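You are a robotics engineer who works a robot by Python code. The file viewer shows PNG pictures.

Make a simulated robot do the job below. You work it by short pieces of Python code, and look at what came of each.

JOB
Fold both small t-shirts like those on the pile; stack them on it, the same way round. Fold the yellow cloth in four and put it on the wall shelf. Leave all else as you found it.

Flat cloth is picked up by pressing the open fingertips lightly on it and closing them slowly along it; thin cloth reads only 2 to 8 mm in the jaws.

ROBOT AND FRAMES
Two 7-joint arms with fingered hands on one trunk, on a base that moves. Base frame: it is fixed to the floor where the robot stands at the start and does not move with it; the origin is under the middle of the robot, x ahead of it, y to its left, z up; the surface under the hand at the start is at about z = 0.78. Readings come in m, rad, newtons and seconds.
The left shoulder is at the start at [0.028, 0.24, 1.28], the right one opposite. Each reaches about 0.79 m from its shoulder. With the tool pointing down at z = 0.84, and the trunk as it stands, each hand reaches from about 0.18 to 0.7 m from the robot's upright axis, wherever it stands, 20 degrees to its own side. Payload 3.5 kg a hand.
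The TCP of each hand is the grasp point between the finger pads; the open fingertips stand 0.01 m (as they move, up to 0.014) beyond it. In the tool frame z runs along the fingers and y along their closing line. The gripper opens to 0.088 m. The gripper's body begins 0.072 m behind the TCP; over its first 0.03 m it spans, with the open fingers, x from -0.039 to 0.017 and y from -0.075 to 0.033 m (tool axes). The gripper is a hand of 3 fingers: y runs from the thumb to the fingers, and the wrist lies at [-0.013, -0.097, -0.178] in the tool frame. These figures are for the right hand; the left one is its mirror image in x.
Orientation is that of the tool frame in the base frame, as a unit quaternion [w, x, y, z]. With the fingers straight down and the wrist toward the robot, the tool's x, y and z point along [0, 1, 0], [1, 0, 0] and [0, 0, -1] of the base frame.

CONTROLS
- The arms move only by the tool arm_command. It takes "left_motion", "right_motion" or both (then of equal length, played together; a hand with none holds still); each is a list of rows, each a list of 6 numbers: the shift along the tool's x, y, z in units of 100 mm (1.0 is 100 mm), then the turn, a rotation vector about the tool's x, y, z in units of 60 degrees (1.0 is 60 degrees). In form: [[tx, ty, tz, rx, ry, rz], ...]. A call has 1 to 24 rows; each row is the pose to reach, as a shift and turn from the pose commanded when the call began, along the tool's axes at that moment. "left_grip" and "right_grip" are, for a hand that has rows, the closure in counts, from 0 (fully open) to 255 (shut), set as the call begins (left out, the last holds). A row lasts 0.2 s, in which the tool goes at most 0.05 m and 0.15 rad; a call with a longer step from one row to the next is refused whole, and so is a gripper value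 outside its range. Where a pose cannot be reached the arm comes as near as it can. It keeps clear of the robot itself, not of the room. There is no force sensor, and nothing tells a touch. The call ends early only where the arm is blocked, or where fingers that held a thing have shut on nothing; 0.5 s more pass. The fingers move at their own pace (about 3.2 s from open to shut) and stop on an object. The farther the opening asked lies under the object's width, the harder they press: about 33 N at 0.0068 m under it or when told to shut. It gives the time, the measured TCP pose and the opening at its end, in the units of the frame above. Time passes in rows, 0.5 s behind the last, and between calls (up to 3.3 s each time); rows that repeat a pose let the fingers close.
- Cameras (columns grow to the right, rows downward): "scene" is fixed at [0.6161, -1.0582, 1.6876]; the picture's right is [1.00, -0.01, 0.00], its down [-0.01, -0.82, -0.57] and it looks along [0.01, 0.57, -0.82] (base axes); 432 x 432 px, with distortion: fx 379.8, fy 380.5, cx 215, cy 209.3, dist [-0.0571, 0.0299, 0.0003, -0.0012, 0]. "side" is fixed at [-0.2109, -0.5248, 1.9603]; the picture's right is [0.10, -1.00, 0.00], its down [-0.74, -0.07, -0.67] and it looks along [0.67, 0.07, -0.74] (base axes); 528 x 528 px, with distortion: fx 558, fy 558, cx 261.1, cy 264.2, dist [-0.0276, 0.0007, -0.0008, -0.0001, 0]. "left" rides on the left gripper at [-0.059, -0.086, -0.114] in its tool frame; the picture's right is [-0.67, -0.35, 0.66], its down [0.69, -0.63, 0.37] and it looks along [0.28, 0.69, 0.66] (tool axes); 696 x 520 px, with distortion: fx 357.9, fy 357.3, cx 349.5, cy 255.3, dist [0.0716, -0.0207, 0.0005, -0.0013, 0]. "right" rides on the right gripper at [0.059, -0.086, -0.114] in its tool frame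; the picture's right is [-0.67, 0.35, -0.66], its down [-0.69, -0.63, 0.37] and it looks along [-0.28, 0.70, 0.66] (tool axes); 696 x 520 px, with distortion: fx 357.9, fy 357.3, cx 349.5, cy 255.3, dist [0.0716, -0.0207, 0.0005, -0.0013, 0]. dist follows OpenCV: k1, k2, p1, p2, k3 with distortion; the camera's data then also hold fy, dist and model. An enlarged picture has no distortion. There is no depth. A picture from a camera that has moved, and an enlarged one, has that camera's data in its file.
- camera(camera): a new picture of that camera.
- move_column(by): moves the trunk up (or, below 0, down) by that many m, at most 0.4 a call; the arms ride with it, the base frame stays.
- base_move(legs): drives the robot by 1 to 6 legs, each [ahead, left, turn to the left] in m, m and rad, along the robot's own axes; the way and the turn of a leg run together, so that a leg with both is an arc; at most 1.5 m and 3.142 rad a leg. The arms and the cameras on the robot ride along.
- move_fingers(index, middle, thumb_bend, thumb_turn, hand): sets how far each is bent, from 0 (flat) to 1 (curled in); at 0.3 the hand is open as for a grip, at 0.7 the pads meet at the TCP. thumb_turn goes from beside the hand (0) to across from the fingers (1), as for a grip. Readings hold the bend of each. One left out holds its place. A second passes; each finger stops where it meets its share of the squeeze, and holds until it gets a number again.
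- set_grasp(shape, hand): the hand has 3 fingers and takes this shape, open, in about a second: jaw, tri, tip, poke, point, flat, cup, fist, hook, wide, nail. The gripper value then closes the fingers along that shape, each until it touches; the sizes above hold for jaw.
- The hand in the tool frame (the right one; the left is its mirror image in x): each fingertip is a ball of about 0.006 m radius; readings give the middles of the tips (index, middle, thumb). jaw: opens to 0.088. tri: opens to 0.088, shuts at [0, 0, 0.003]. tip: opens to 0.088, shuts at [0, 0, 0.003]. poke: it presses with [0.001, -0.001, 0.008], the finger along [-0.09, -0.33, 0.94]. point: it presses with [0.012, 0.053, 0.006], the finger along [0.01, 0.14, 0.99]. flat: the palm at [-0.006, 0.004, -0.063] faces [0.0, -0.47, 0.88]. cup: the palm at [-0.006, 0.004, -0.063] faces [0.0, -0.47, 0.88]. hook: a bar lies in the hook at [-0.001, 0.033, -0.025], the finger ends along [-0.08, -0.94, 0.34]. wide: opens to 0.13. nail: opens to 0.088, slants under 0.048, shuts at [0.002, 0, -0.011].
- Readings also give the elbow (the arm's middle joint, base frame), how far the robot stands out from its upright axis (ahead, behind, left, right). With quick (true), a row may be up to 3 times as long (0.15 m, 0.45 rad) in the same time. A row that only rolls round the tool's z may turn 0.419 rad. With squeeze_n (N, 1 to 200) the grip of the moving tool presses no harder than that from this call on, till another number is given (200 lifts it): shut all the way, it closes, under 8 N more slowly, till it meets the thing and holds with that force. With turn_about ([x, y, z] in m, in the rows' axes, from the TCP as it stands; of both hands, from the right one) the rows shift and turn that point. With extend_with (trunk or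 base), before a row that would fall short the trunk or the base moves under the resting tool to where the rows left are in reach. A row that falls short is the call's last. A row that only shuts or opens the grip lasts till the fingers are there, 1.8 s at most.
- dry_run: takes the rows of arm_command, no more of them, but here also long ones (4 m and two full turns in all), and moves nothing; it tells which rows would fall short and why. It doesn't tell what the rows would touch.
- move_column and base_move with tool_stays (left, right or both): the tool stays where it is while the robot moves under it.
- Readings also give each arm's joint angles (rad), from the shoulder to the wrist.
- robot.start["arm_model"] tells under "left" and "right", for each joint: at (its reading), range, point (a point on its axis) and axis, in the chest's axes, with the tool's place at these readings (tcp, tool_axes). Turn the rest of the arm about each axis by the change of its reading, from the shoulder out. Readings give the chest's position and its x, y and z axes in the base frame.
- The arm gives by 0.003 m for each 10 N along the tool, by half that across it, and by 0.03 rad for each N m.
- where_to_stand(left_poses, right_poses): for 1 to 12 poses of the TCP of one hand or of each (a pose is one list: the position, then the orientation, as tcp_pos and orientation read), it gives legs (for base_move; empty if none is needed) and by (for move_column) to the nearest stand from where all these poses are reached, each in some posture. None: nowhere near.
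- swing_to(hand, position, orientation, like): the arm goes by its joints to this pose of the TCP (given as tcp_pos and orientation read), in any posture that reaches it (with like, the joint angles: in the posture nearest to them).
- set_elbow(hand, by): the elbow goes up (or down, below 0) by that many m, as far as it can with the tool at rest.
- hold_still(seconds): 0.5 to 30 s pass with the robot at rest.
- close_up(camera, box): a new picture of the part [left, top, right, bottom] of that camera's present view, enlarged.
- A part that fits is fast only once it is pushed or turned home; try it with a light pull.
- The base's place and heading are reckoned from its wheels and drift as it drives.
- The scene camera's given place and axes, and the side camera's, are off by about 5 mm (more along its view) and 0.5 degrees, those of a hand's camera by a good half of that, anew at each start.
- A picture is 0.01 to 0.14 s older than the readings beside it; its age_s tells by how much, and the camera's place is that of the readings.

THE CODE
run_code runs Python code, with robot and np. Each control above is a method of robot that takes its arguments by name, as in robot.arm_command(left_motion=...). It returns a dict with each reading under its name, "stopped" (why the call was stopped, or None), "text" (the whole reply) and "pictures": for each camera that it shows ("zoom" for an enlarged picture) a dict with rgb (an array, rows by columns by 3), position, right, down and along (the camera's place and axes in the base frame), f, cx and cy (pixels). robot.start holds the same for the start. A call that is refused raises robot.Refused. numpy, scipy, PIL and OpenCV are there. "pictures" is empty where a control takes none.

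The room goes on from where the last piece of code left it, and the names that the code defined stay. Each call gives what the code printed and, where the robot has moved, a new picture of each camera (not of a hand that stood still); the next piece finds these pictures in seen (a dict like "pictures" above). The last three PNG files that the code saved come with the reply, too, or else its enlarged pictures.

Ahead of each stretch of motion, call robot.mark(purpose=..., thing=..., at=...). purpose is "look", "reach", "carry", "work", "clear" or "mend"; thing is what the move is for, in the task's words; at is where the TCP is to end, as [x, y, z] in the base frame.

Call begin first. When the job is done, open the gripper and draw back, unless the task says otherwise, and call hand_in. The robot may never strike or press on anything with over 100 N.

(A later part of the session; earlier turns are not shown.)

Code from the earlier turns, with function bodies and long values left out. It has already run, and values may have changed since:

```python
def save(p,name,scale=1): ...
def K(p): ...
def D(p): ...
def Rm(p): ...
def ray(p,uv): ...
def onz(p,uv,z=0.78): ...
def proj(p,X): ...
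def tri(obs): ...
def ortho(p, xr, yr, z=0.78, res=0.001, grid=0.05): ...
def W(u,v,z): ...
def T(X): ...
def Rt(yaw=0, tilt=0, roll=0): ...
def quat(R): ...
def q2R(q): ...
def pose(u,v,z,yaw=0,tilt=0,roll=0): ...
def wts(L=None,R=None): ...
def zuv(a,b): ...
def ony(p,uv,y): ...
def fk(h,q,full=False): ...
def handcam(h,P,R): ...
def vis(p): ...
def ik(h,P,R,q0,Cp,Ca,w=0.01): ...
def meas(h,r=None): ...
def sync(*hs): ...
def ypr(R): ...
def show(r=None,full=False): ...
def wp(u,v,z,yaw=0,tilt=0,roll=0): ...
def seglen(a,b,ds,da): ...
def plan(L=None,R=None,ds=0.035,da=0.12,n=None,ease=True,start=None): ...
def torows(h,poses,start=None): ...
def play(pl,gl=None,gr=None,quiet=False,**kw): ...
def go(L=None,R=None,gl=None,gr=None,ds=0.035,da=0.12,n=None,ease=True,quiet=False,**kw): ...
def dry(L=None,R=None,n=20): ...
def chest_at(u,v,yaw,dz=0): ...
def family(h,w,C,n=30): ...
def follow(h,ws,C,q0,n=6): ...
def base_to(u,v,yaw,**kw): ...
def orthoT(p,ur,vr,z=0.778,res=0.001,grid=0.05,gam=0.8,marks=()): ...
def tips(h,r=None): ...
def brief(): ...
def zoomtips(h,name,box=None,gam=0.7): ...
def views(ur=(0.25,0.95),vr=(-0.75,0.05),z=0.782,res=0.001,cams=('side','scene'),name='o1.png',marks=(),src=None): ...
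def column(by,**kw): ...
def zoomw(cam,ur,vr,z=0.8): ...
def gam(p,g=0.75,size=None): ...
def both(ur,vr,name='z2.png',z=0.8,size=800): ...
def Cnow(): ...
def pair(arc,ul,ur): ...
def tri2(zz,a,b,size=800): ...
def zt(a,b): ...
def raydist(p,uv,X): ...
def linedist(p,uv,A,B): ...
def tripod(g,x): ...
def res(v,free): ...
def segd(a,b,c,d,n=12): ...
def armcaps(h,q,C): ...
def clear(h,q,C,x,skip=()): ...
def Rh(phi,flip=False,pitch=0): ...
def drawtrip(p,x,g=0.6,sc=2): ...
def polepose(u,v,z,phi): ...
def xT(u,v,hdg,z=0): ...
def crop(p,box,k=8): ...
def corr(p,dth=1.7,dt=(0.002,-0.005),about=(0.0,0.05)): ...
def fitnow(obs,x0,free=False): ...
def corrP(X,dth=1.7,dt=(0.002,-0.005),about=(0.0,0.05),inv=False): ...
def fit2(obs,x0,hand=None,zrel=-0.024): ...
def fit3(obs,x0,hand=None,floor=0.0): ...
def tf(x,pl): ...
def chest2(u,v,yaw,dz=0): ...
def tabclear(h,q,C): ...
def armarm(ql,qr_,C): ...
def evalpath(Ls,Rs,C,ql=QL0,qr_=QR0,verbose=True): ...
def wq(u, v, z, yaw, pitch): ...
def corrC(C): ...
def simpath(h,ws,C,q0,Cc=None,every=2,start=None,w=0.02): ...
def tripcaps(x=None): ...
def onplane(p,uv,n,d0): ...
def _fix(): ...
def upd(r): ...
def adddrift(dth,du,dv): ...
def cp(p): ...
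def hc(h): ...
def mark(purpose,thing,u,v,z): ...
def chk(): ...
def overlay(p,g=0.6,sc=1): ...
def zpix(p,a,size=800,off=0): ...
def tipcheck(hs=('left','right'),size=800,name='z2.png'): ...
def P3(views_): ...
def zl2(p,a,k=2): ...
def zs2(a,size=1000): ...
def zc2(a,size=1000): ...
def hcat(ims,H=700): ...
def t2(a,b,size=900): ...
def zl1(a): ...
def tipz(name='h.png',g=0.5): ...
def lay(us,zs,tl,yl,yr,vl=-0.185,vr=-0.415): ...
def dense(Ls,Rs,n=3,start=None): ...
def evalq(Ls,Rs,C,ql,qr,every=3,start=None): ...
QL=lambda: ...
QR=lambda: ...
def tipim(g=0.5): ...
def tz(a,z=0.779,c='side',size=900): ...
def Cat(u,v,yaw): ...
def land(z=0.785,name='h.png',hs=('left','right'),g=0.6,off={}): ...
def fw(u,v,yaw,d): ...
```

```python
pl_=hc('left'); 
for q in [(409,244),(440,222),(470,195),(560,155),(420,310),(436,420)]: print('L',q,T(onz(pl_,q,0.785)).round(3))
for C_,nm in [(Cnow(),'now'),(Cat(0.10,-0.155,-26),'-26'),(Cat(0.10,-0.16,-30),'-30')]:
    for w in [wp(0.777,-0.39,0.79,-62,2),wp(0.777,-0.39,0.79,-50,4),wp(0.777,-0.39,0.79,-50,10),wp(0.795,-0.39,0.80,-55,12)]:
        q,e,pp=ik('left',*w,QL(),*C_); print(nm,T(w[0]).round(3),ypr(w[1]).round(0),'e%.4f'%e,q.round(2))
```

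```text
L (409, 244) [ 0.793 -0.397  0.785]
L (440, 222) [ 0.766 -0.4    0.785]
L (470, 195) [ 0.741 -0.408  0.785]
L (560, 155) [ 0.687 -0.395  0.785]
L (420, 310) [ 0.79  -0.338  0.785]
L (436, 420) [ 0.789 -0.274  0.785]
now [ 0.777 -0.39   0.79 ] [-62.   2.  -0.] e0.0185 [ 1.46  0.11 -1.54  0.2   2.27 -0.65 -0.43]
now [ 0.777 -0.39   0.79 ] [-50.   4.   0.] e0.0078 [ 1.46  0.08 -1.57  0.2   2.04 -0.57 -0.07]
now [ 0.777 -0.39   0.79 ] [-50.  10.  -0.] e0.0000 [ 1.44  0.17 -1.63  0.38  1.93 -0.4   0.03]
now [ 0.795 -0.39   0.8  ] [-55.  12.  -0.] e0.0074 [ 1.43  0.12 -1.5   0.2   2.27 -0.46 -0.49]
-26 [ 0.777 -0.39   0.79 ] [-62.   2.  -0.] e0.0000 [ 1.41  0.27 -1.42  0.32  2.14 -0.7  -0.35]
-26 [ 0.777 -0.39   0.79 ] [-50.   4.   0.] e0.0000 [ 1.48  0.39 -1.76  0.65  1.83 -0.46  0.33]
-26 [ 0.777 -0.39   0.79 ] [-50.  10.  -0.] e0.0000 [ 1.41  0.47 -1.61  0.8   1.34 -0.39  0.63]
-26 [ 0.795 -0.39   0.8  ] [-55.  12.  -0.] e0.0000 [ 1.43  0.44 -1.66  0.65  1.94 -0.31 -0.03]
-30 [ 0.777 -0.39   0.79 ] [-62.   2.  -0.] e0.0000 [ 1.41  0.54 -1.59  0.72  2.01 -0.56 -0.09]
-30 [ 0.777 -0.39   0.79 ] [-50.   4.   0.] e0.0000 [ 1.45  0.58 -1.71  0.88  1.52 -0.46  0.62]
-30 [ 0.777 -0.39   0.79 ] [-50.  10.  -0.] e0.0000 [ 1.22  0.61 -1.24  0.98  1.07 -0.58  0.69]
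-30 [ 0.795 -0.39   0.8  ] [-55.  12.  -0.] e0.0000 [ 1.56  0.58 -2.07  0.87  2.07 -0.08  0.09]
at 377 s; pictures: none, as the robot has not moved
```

```python
mark('reach','green t-shirt',0.772,-0.39,0.79)
r=base_to(0.10,-0.155,-28); chk()
Ls=[wp(0.772,-0.388,0.82,-62,3)];Rs=[wp(0.537,-0.455,0.822,85,2)]
ql,qr=evalq(Ls,Rs,Cnow(),QL(),QR())
r=go(Ls,Rs,gl=135,gr=135,n=5); chk(); land()
```

```text
t 378.0 stopped: None
  left uvz [ 0.7521 -0.3823  0.8496] ypr [-76.5  12.2  -0.1] w 0.0324 cmd-meas [0. 0. 0.] elbow [ 0.57 -0.02  1.09] q [1.36, 0.71, -1.38, 1.01, 2.12, -0.55, -0.44]
  right uvz [ 0.4882 -0.4252  0.8594] ypr [71.2  2.3  0.1] w 0.0324 cmd-meas [0. 0. 0.] elbow [ 0.2  -0.63  1.02] q [1.04, 0.73, -0.89, 1.65, 2.02, -1.39, -0.44]
  base [ 0.103 -0.158] -28.5 chest [ 0.119 -0.168  1.146] out [0.72, 0.26, 0.41, 0.45] trunk [-0.223, 0.232]
trip R (np.float64(0.106), 'upper5') L (np.float64(0.571), 'upper5') tab 0.065 0.102 aa (np.float64(0.15973534912567317), 'cam/palm')
 L [ 0.77 -0.39  0.82] e0.000 [ 1.5  0.5 -1.6  0.8  2.  -0.6 -0. ] el [ 0.57 -0.08  1.1 ] tab 0.07 | R [ 0.54 -0.46  0.82] e0.000 [ 1.1  0.5 -0.9  1.1  2.2 -1.6 -0.9] el [ 0.26 -0.59  1.02] trip 0.11 tab 0.06 | aa 0.118 cam/palm
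t 379.8 stopped: None
  left uvz [ 0.7725 -0.3874  0.8198] ypr [-62.2   3.   -0. ] w 0.04 cmd-meas [-0.0005 -0.0006  0.0002] elbow [ 0.57 -0.08  1.1 ] q [1.48, 0.56, -1.62, 0.8, 2.0, -0.56, -0.01]
  right uvz [ 0.5373 -0.4541  0.8224] ypr [85.2  1.9 -0. ] w 0.0396 cmd-meas [-0.0003 -0.0009 -0.0004] elbow [ 0.25 -0.59  1.02] q [1.14, 0.52, -0.89, 1.13, 2.21, -1.64, -0.86]
  base [ 0.103 -0.158] -28.5 chest [ 0.12  -0.167  1.146] out [0.75, 0.26, 0.36, 0.39] trunk [-0.223, 0.232]
trip R (np.float64(0.109), 'upper5') L (np.float64(0.572), 'upper5') tab 0.071 0.066 aa (np.float64(0.11782354550006484), 'cam/palm')
at 380 s; pictures: scene, right, left, side, h.png
```

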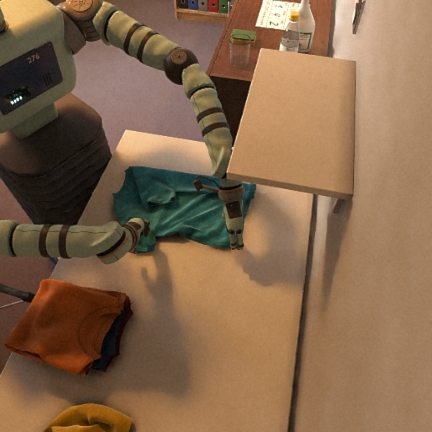

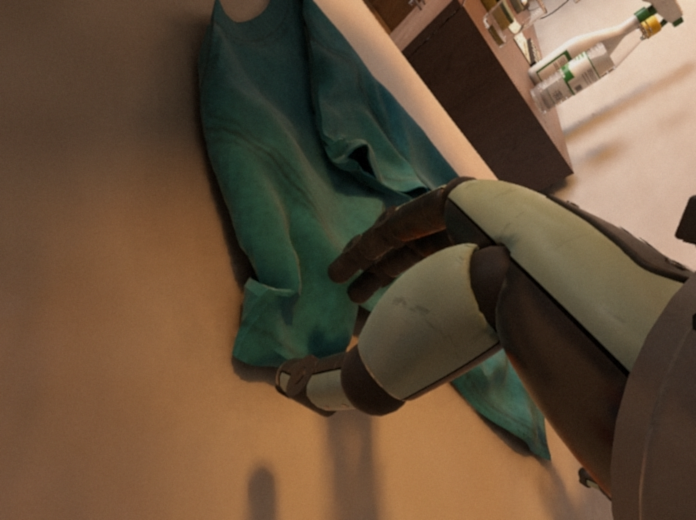

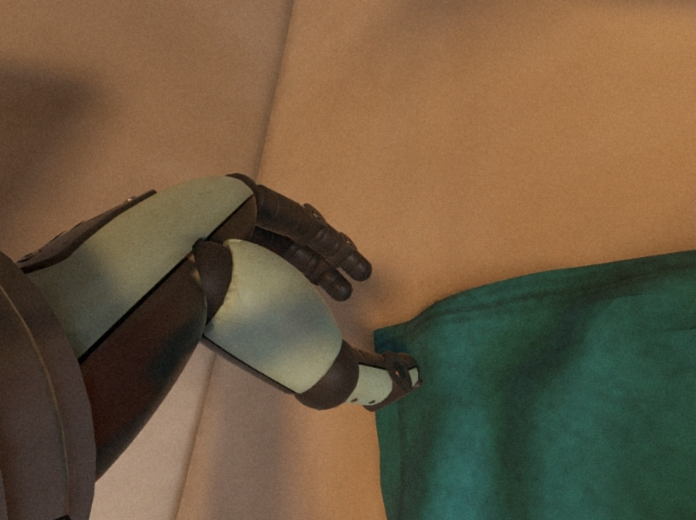

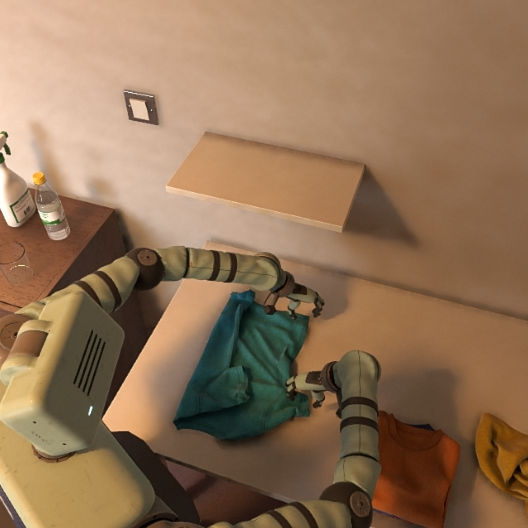

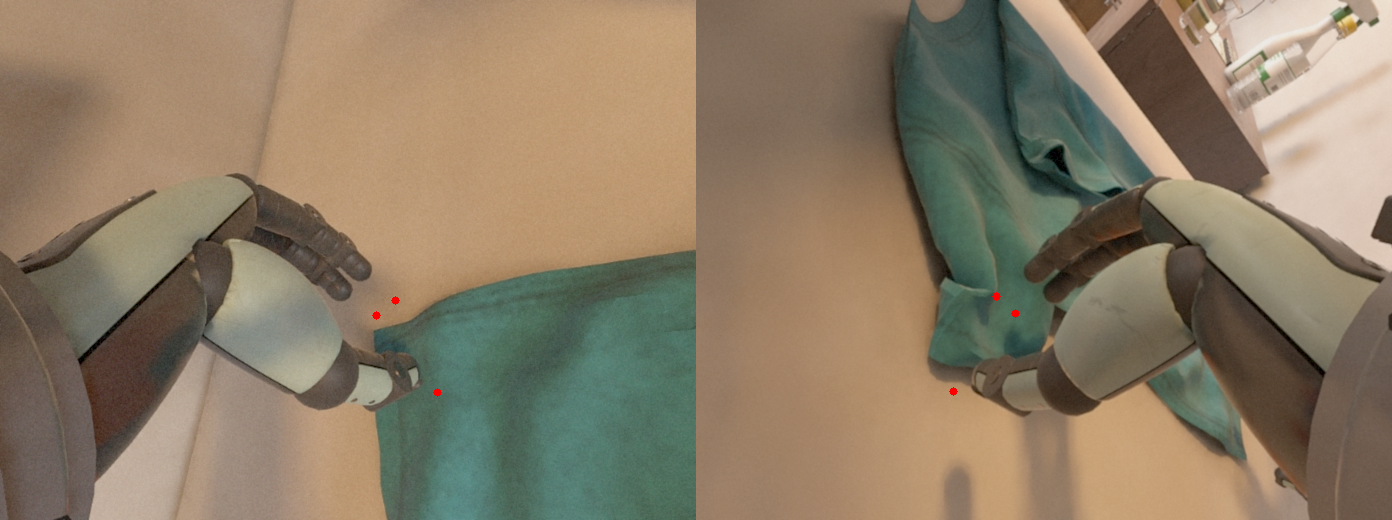

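```python
r=go([wp(0.772,-0.391,0.7895,-62,0)],[wp(0.537,-0.456,0.7895,85,4)],n=4,quiet=True); brief()
r=go([wp(*fw(0.772,-0.391,-62,-0.005),0.7895,-62,0)],[wp(*fw(0.537,-0.456,85,0.005),0.7895,85,4)],gl=255,gr=255,n=8,ease=False,squeeze_n=12); brief(); tipz()
```

```text
l z 0.7905 d 0.0010 w 0.0400 tips [[0.0251, 0.0029], [0.0261, 0.0034], [-0.0268, 0.0015]] | r z 0.7918 d 0.0023 w 0.0400 tips [[0.0261, 0.003], [0.0264, 0.0039], [-0.0271, 0.0019]]
t 385.2 stopped: None
  left uvz [ 0.7694 -0.3874  0.7913] ypr [-62.  -0.   0.] w 0.0 cmd-meas [ 0.0003  0.0008 -0.0018] elbow [ 0.55 -0.1   1.08] q [1.43, 0.45, -1.56, 0.62, 2.04, -0.64, -0.1]
  right uvz [ 0.538  -0.4508  0.7913] ypr [85.  4. -0.] w 0.0 cmd-meas [-0.0006 -0.0002 -0.0018] elbow [ 0.26 -0.58  1.  ] q [1.1, 0.46, -0.87, 1.02, 2.19, -1.62, -0.97]
  base [ 0.103 -0.158] -28.5 chest [ 0.119 -0.167  1.146] out [0.74, 0.26, 0.34, 0.38] trunk [-0.223, 0.232]
l z 0.7913 d 0.0018 w 0.0000 tips [[0.0021, 0.0034], [0.0015, 0.0044], [-0.0103, 0.0032]] | r z 0.7913 d 0.0018 w 0.0000 tips [[0.001, 0.0029], [0.0005, 0.0015], [-0.0079, 0.0037]]
at 386 s; pictures: scene, right, left, side, h.png
```

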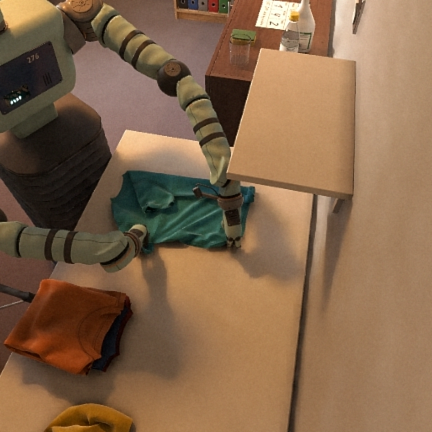

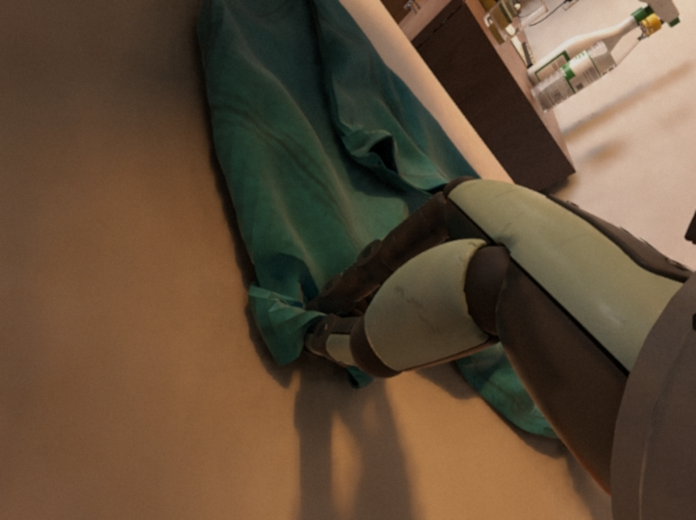

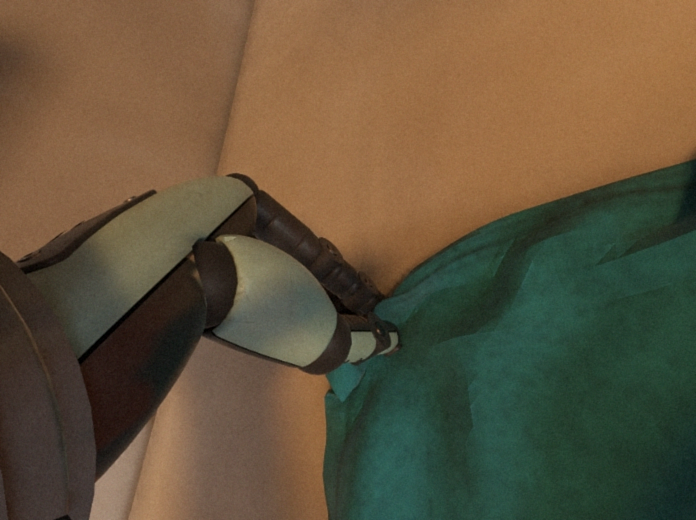

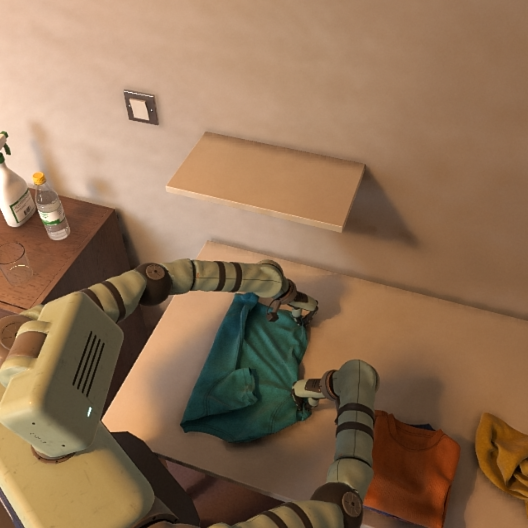

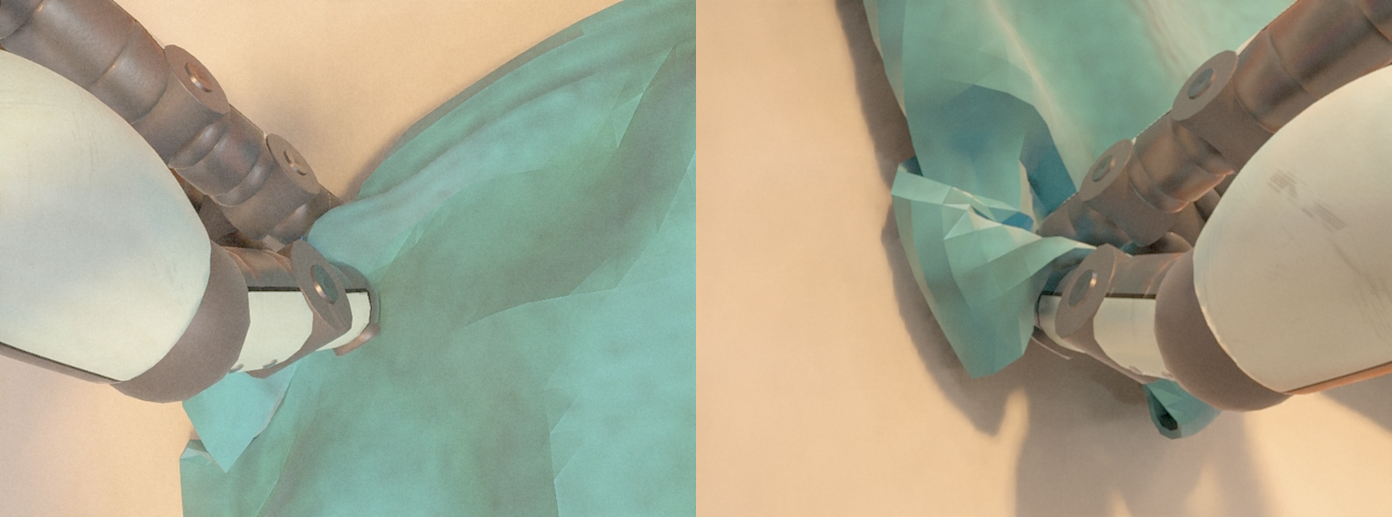

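```python
mark('work','green t-shirt',0.52,-0.46,0.81)
r=go([wp(0.775,-0.387,0.802,-63,3),wp(0.790,-0.385,0.806,-66,8)],[wp(0.533,-0.453,0.804,85,4),wp(0.522,-0.460,0.812,85,4)],n=4); brief(); chk()
src=views((0.28,0.92),(-0.65,0.05),res=0.0008)
```

```text
t 386.8 stopped: None
  left uvz [ 0.7904 -0.3844  0.8052] ypr [-65.7   7.9   0. ] w 0.0 cmd-meas [-0.0004 -0.0006  0.0008] elbow [ 0.56 -0.08  1.07] q [1.36, 0.51, -1.39, 0.64, 2.09, -0.57, -0.39]
  right uvz [ 0.523  -0.459   0.8123] ypr [85.2  3.9  0.1] w 0.0 cmd-meas [-0.001  -0.001  -0.0003] elbow [ 0.24 -0.6   1.01] q [1.08, 0.55, -0.87, 1.16, 2.22, -1.63, -0.89]
  base [ 0.103 -0.158] -28.5 chest [ 0.12  -0.167  1.146] out [0.75, 0.26, 0.35, 0.4] trunk [-0.223, 0.232]
l z 0.8052 d -0.0008 w 0.0000 tips [[0.0021, 0.0034], [0.0015, 0.0044], [-0.0103, 0.0032]] | r z 0.8123 d 0.0003 w 0.0000 tips [[0.001, 0.0029], [0.0005, 0.0015], [-0.0079, 0.0037]]
trip R (np.float64(0.109), 'upper5') L (np.float64(0.572), 'upper5') tab 0.090 0.051 aa (np.float64(0.15701374952585856), 'cam/palm')
at 387 s; pictures: scene, right, left, side, o1.png
```

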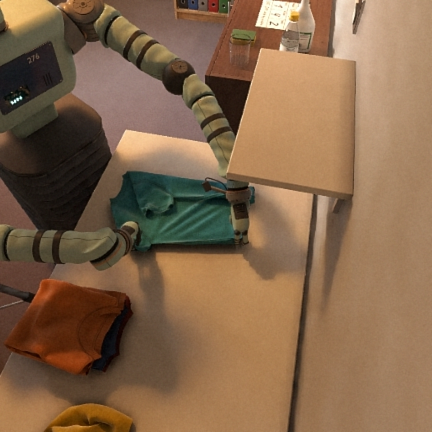

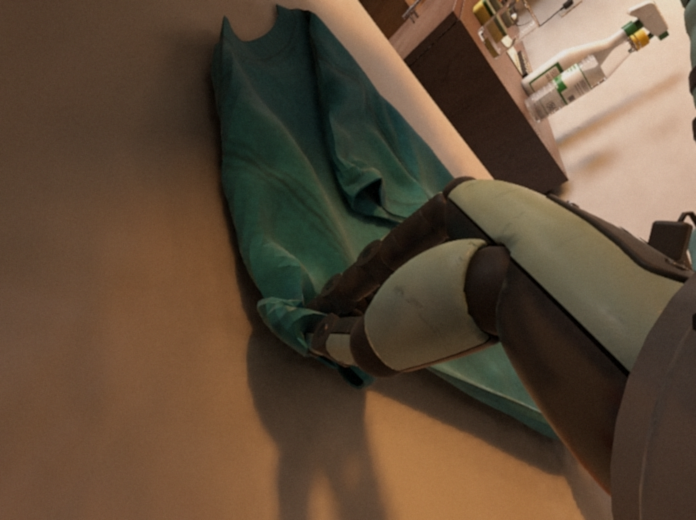

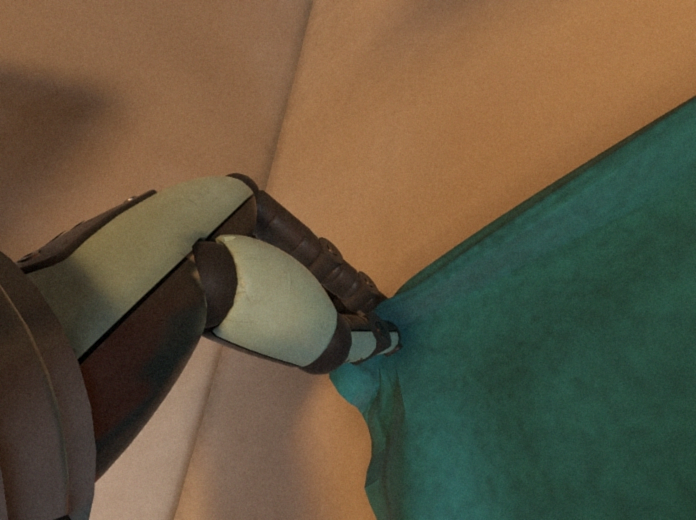

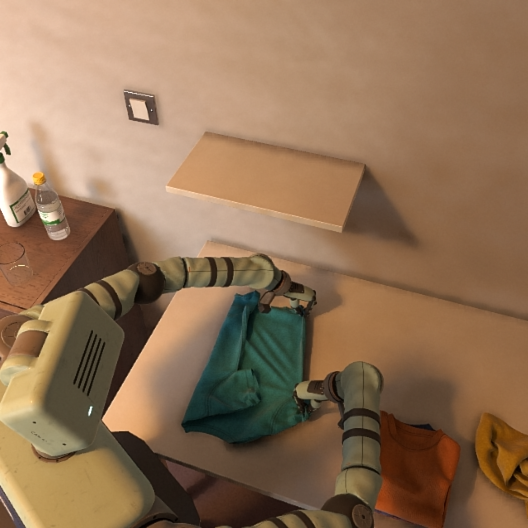

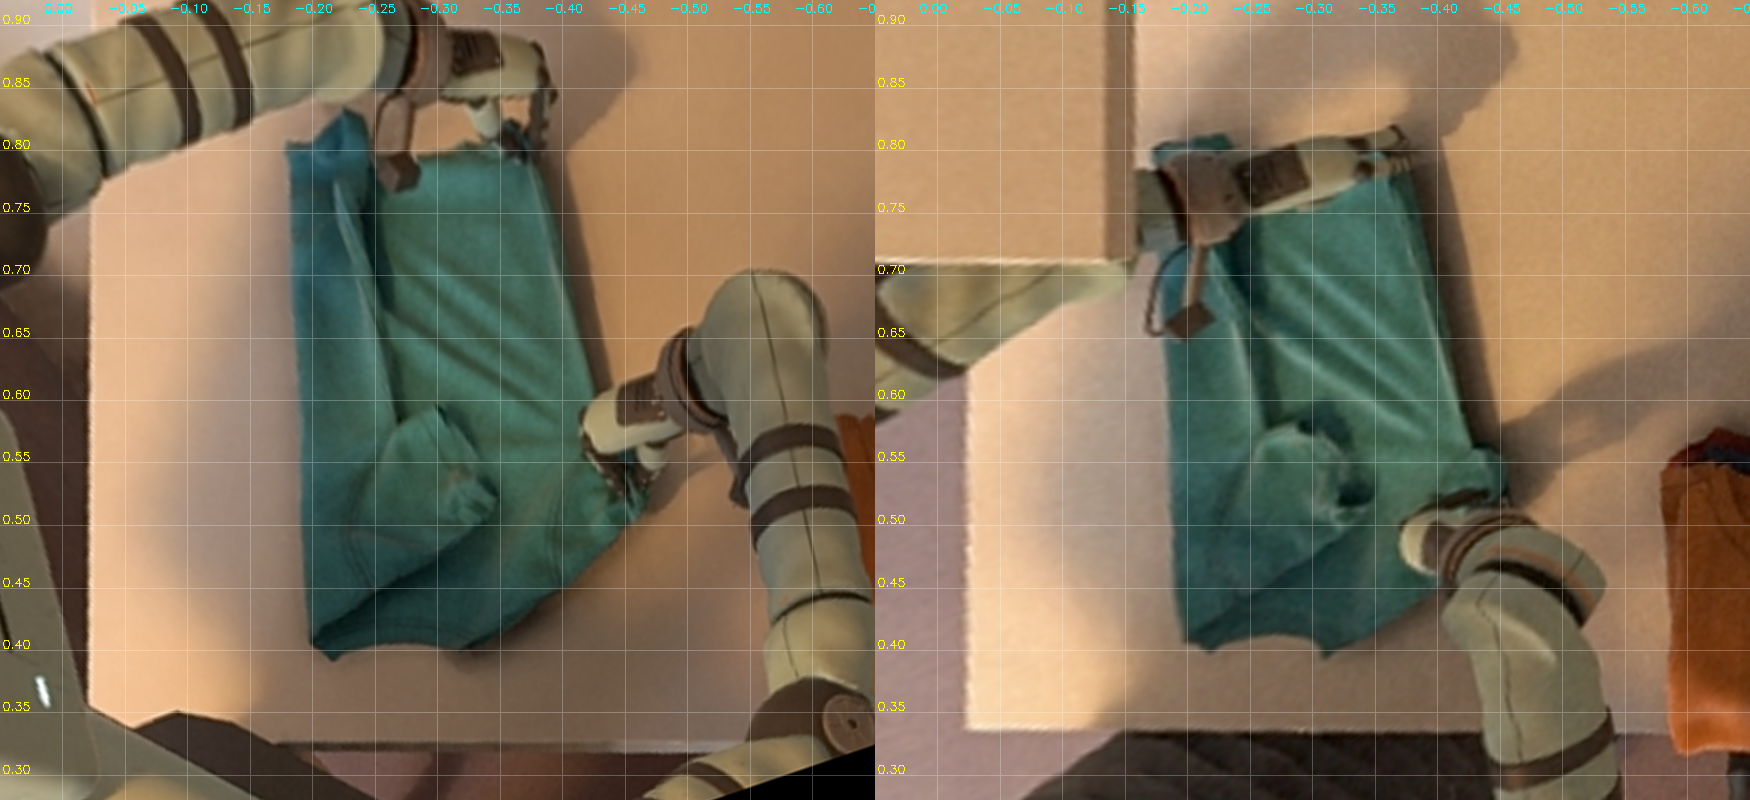

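```python
mark('work','green t-shirt',0.522,-0.268,0.825)
Ls=[wp(0.790,-0.374,0.825,-70,10),wp(0.790,-0.346,0.836,-75,14),wp(0.790,-0.322,0.828,-80,18),wp(0.790,-0.312,0.812,-84,22)]
Rs=[wp(0.522,-0.430,0.860,85,2),wp(0.522,-0.355,0.888,86,-2),wp(0.522,-0.295,0.862,88,-8),wp(0.522,-0.270,0.826,88,-12)]
ql,qr=evalq(Ls,Rs,Cnow(),QL(),QR())
```

```text
L [ 0.79 -0.37  0.83] e0.000 [ 1.3  0.6 -1.3  0.7  2.1 -0.6 -0.5] el [ 0.57 -0.05  1.07] tab 0.08 | R [ 0.52 -0.43  0.86] e0.000 [ 1.2  0.6 -0.9  1.3  2.2 -1.6 -0.7] el [ 0.25 -0.6   1.03] trip 0.11 tab 0.10 | aa 0.155 cam/palm
 L [ 0.79 -0.35  0.83] e0.000 [ 1.3  0.7 -1.2  0.8  2.2 -0.6 -0.6] el [ 0.57 -0.02  1.06] tab 0.08 | R [ 0.52 -0.37  0.88] e0.000 [ 1.2  0.5 -1.   1.4  2.1 -1.6 -0.5] el [ 0.27 -0.59  1.04] trip 0.11 tab 0.12 | aa 0.145 cam/palm
 L [ 0.79 -0.33  0.83] e0.000 [ 1.2  0.7 -1.1  0.9  2.3 -0.7 -0.8] el [0.57 0.   1.05] tab 0.09 | R [ 0.52 -0.31  0.87] e0.000 [ 1.3  0.4 -1.1  1.4  2.  -1.5 -0.4] el [ 0.3  -0.56  1.04] trip 0.11 tab 0.12 | aa 0.136 cam/palm
 L [ 0.79 -0.31  0.81] e0.000 [ 1.1  0.7 -0.9  0.7  2.5 -0.9 -1.1] el [ 0.56 -0.    1.02] tab 0.08 | R [ 0.52 -0.27  0.83] e0.000 [ 1.3  0.2 -1.1  1.4  1.9 -1.5 -0.3] el [ 0.31 -0.51  1.03] trip 0.11 tab 0.12 | aa 0.134 fore/palm
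at 387 s; pictures: none, as the robot has not moved
```

```python
r=go(Ls,Rs,ds=0.03); brief(); chk()
src=views((0.28,0.92),(-0.65,0.05),res=0.0008)
zz=both((0.38,0.84),(-0.40,-0.16),z=0.79,size=950)
```

```text
t 389.9 stopped: None
  left uvz [ 0.7897 -0.3099  0.8114] ypr [-83.9  22.2  -0. ] w 0.0 cmd-meas [ 0.0003 -0.0021  0.0006] elbow [0.55 0.   1.02] q [1.09, 0.67, -0.91, 0.73, 2.48, -0.88, -1.13]
  right uvz [ 0.5223 -0.2686  0.8264] ypr [ 88.3 -11.9  -0.1] w 0.0 cmd-meas [-0.0003 -0.0014 -0.0004] elbow [ 0.31 -0.51  1.03] q [1.29, 0.24, -1.15, 1.35, 1.87, -1.5, -0.35]
  base [ 0.103 -0.158] -28.5 chest [ 0.12  -0.165  1.146] out [0.71, 0.26, 0.42, 0.3] trunk [-0.223, 0.232]
l z 0.8114 d -0.0006 w 0.0000 tips [[0.0021, 0.0034], [0.0015, 0.0044], [-0.0103, 0.0032]] | r z 0.8264 d 0.0004 w 0.0000 tips [[0.001, 0.0029], [0.0005, 0.0015], [-0.0079, 0.0037]]
trip R (np.float64(0.111), 'upper5') L (np.float64(0.575), 'upper5') tab 0.079 0.126 aa (np.float64(0.1349913556768358), 'fore/palm')
at 390 s; pictures: scene, right, left, side, o1.png, z2.png
```

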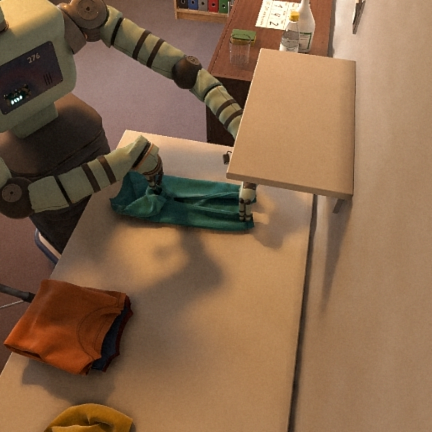

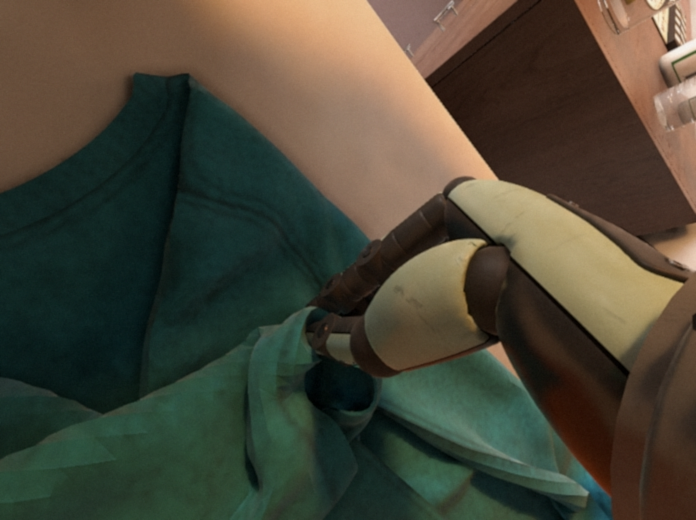

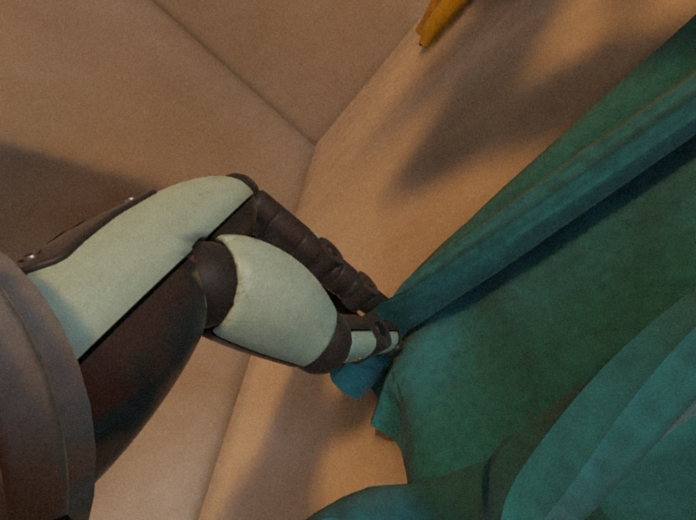

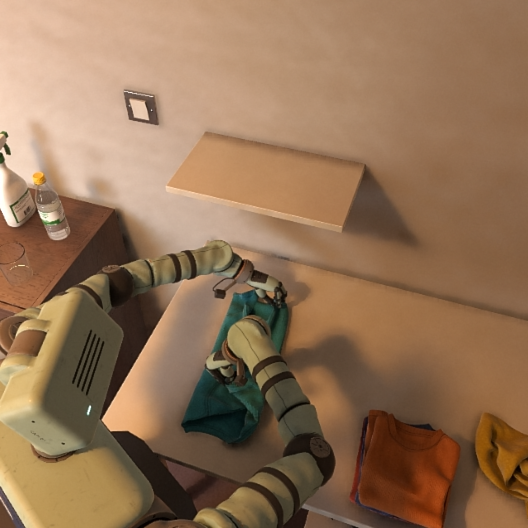

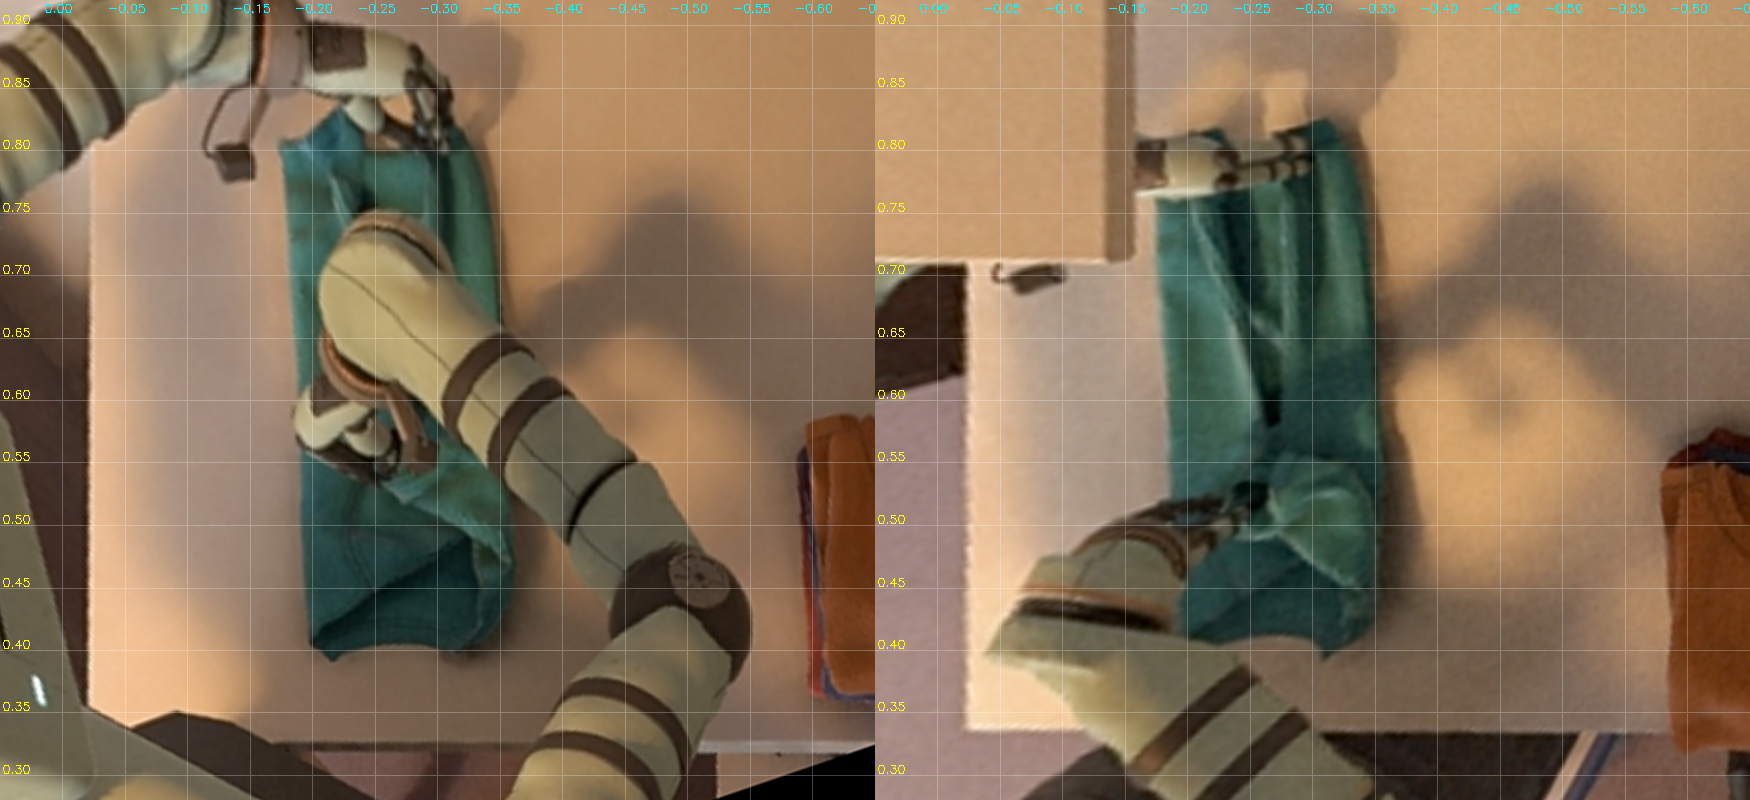

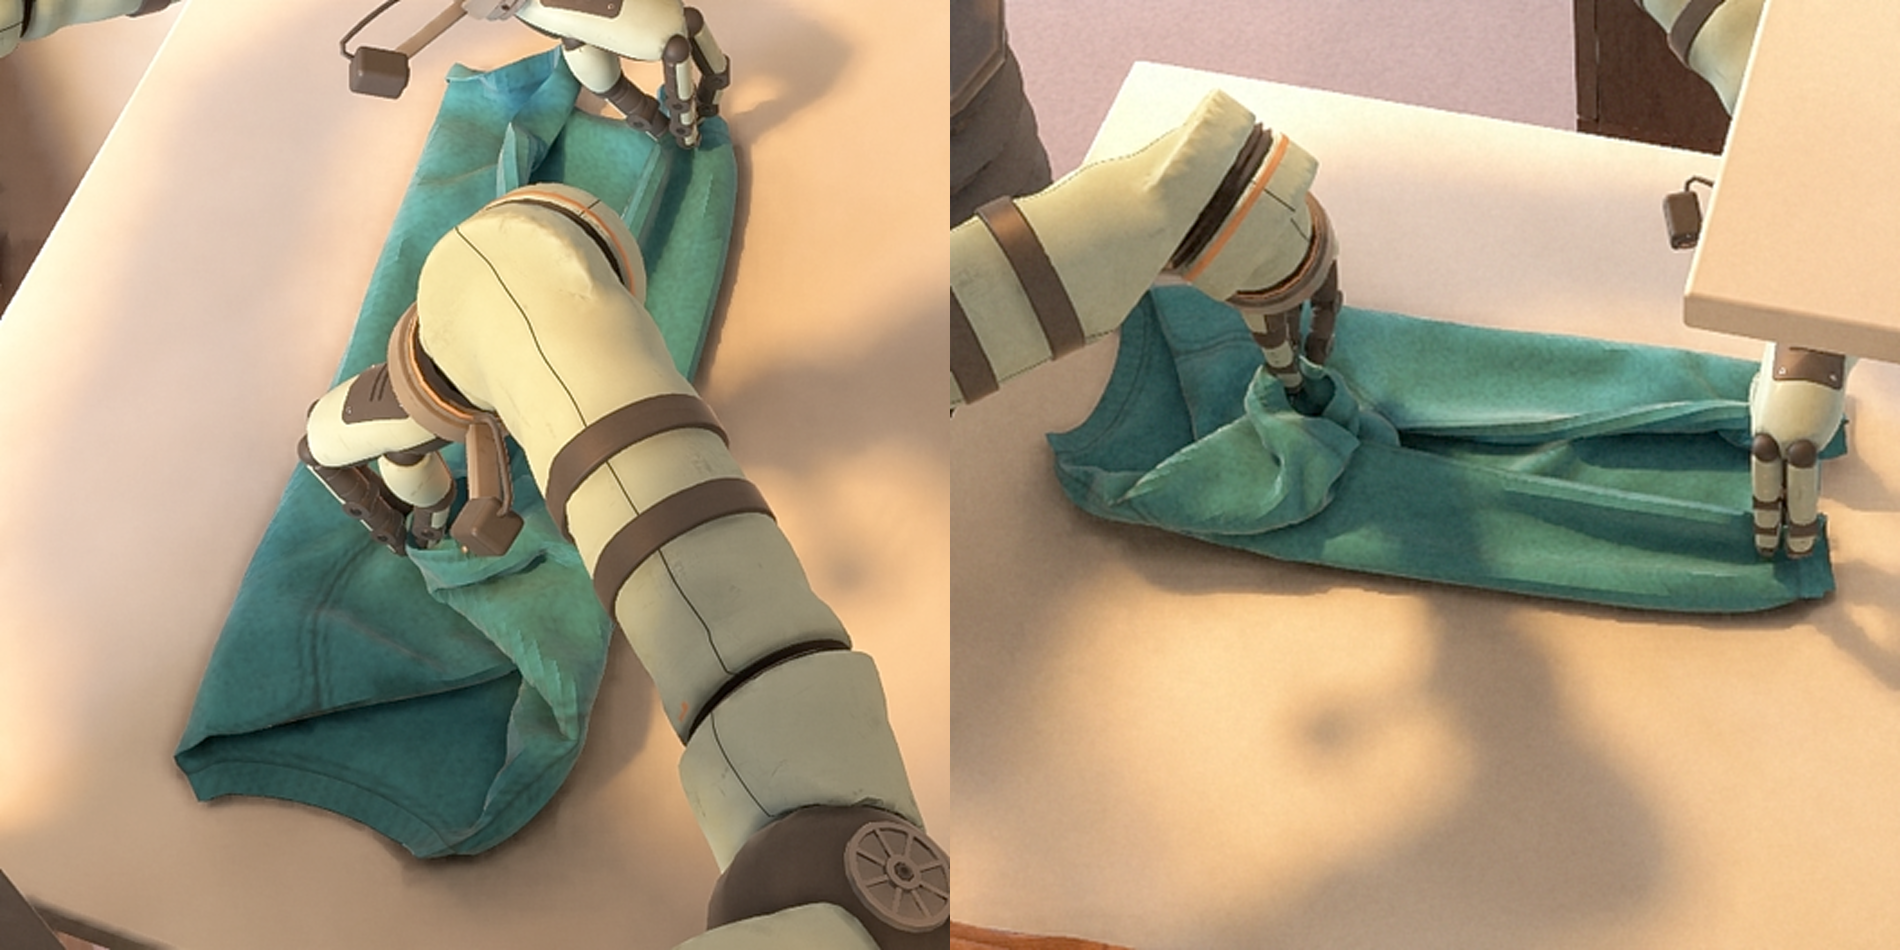

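```python
r=go([wp(0.785,-0.317,0.808,-84,22)],[wp(0.519,-0.240,0.822,88,-16)],n=4); brief()
zz=both((0.38,0.84),(-0.40,-0.16),z=0.79,size=950)
```

```text
t 391.5 stopped: None
  left uvz [ 0.7849 -0.3154  0.8074] ypr [-83.9  22.1  -0. ] w 0.0 cmd-meas [ 0.0001 -0.0016  0.0006] elbow [0.55 0.   1.02] q [1.08, 0.66, -0.91, 0.74, 2.46, -0.86, -1.13]
  right uvz [ 0.5193 -0.2391  0.8222] ypr [ 88.3 -16.    0.1] w 0.0 cmd-meas [-0.0003 -0.0009 -0.0002] elbow [ 0.32 -0.49  1.04] q [1.34, 0.15, -1.2, 1.31, 1.83, -1.52, -0.26]
  base [ 0.103 -0.158] -28.5 chest [ 0.12  -0.165  1.146] out [0.7, 0.26, 0.42, 0.3] trunk [-0.223, 0.232]
l z 0.8074 d -0.0006 w 0.0000 tips [[0.0021, 0.0034], [0.0015, 0.0044], [-0.0103, 0.0032]] | r z 0.8222 d 0.0002 w 0.0000 tips [[0.001, 0.0029], [0.0005, 0.0015], [-0.0079, 0.0037]]
at 391 s; pictures: scene, right, left, side, z2.png
```

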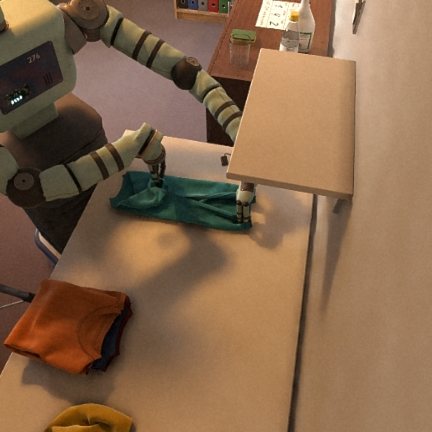

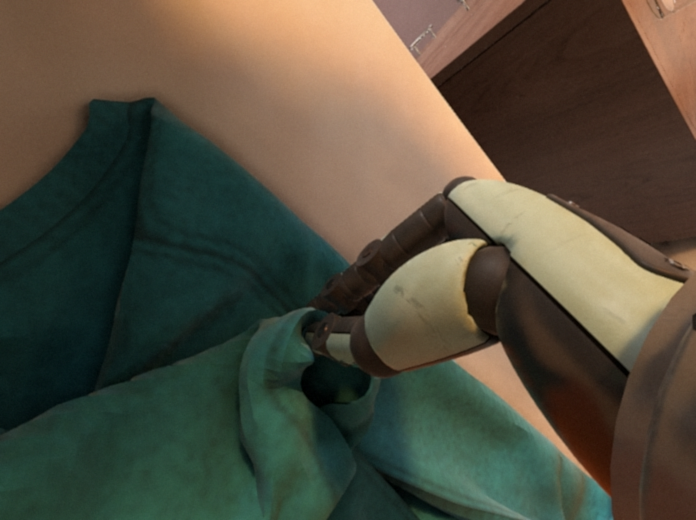

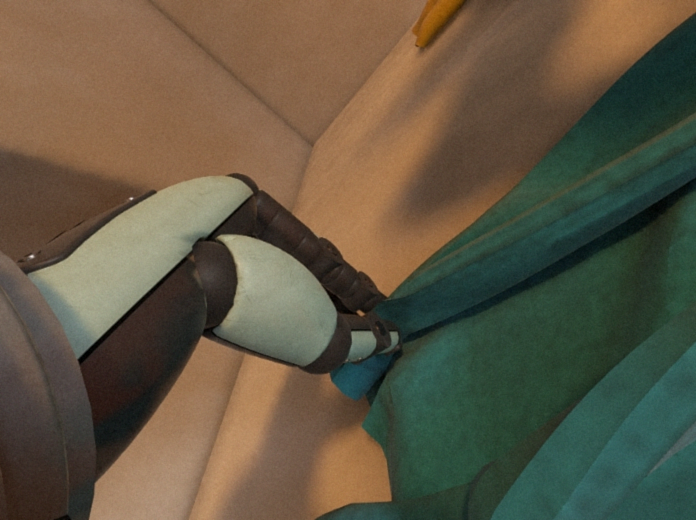

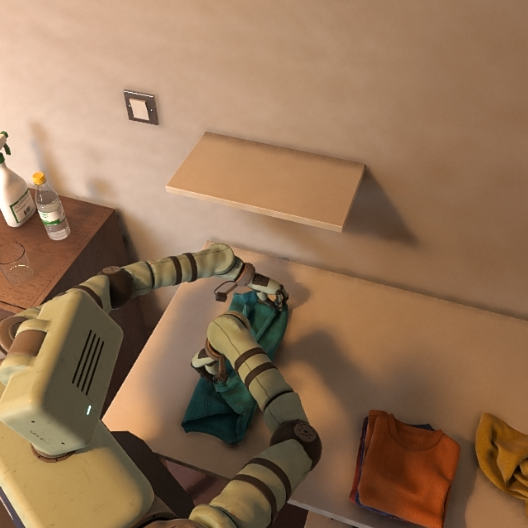

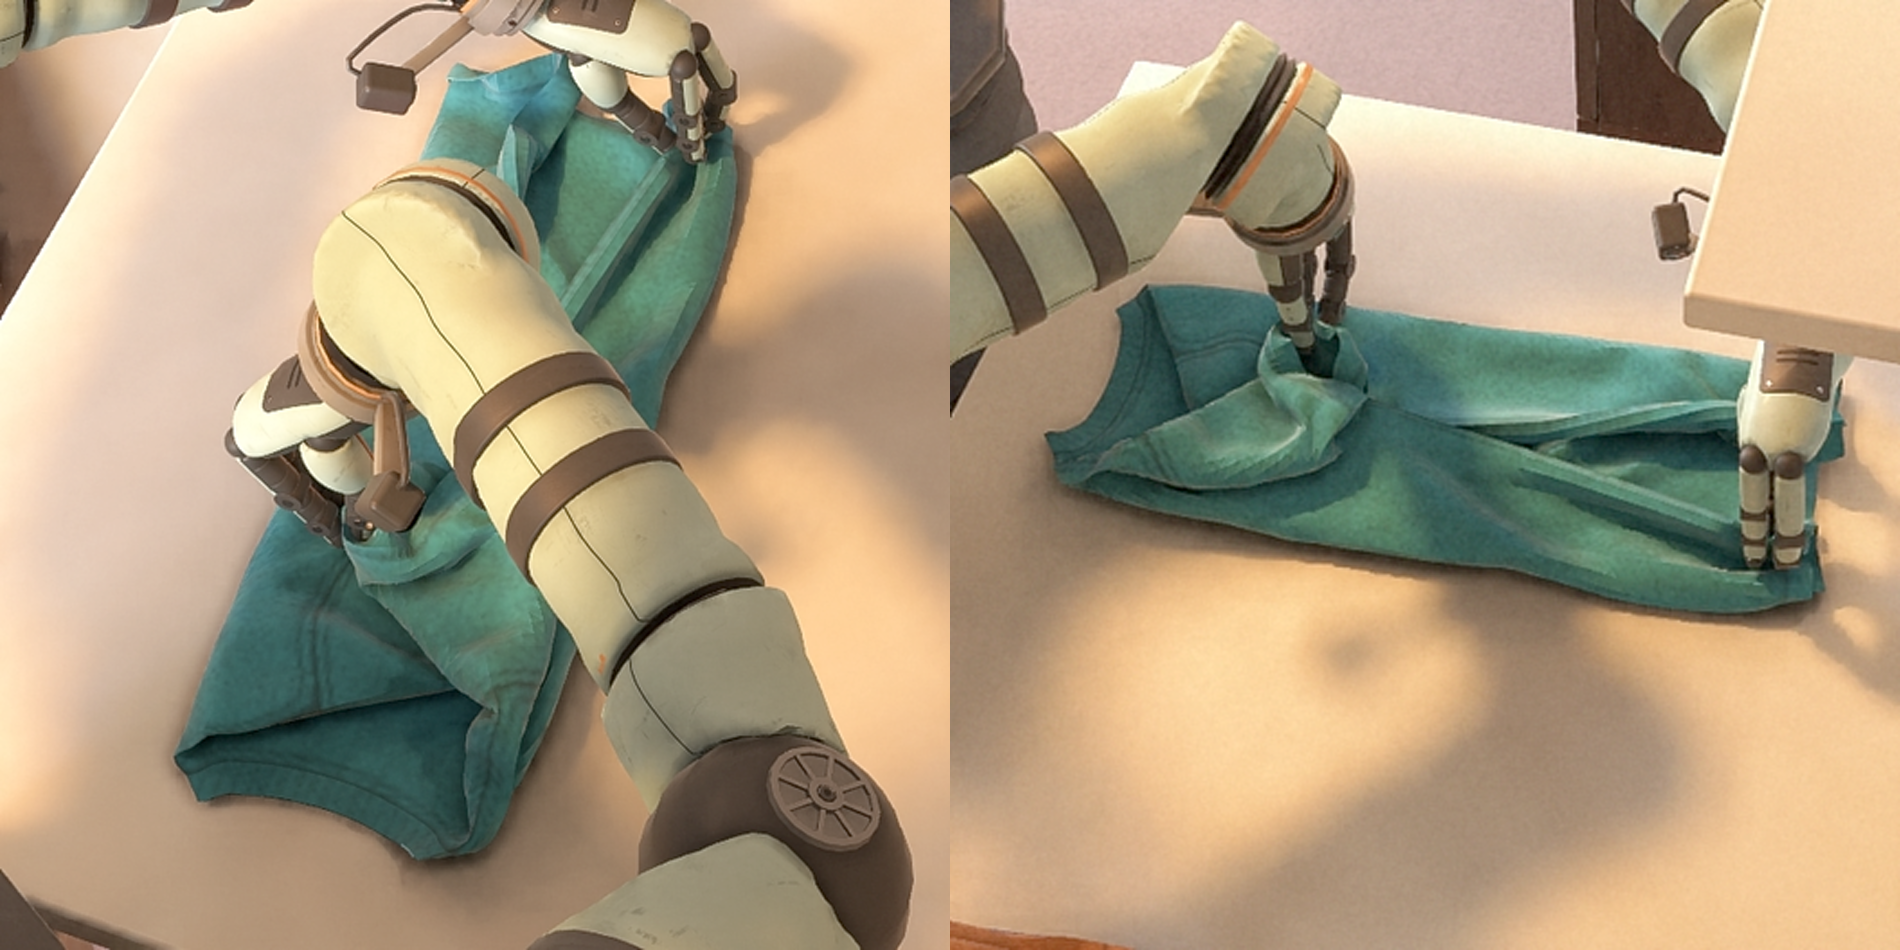

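```python
r=go([wp(0.785,-0.318,0.806,-84,22)],[wp(0.519,-0.260,0.819,88,-18)],n=3,quiet=True)
mark('clear','green t-shirt',0.52,-0.20,0.86)
r=go([wp(0.785,-0.306,0.806,-84,16),wp(0.785,-0.290,0.806,-84,10),wp(0.785,-0.274,0.808,-84,6)],[wp(0.519,-0.250,0.820,88,-16),wp(0.519,-0.234,0.821,88,-12),wp(0.520,-0.214,0.823,88,-8)],gl=175,gr=165,n=7,ease=False); brief()
zz=both((0.38,0.84),(-0.40,-0.16),z=0.79,size=950)
```

```text
t 395.1 stopped: None
  left uvz [ 0.7846 -0.2726  0.8079] ypr [-83.7   6.1  -0.3] w 0.0266 cmd-meas [ 0.0004 -0.0014  0.0001] elbow [0.57 0.02 1.06] q [1.19, 0.78, -1.14, 0.86, 2.29, -0.91, -0.78]
  right uvz [ 0.5201 -0.2133  0.823 ] ypr [87.9 -8.2  0.1] w 0.0306 cmd-meas [-0.0001 -0.0007  0.    ] elbow [ 0.32 -0.48  1.02] q [1.28, 0.13, -1.15, 1.3, 1.82, -1.44, -0.33]
  base [ 0.103 -0.158] -28.5 chest [ 0.12  -0.165  1.146] out [0.7, 0.26, 0.44, 0.3] trunk [-0.223, 0.232]
l z 0.8079 d -0.0001 w 0.0266 tips [[0.0194, 0.0033], [0.0196, 0.0026], [-0.021, 0.004]] | r z 0.8230 d 0.0000 w 0.0306 tips [[0.0216, 0.0027], [0.0208, 0.0025], [-0.022, 0.0016]]
at 395 s; pictures: scene, right, left, side, z2.png
```

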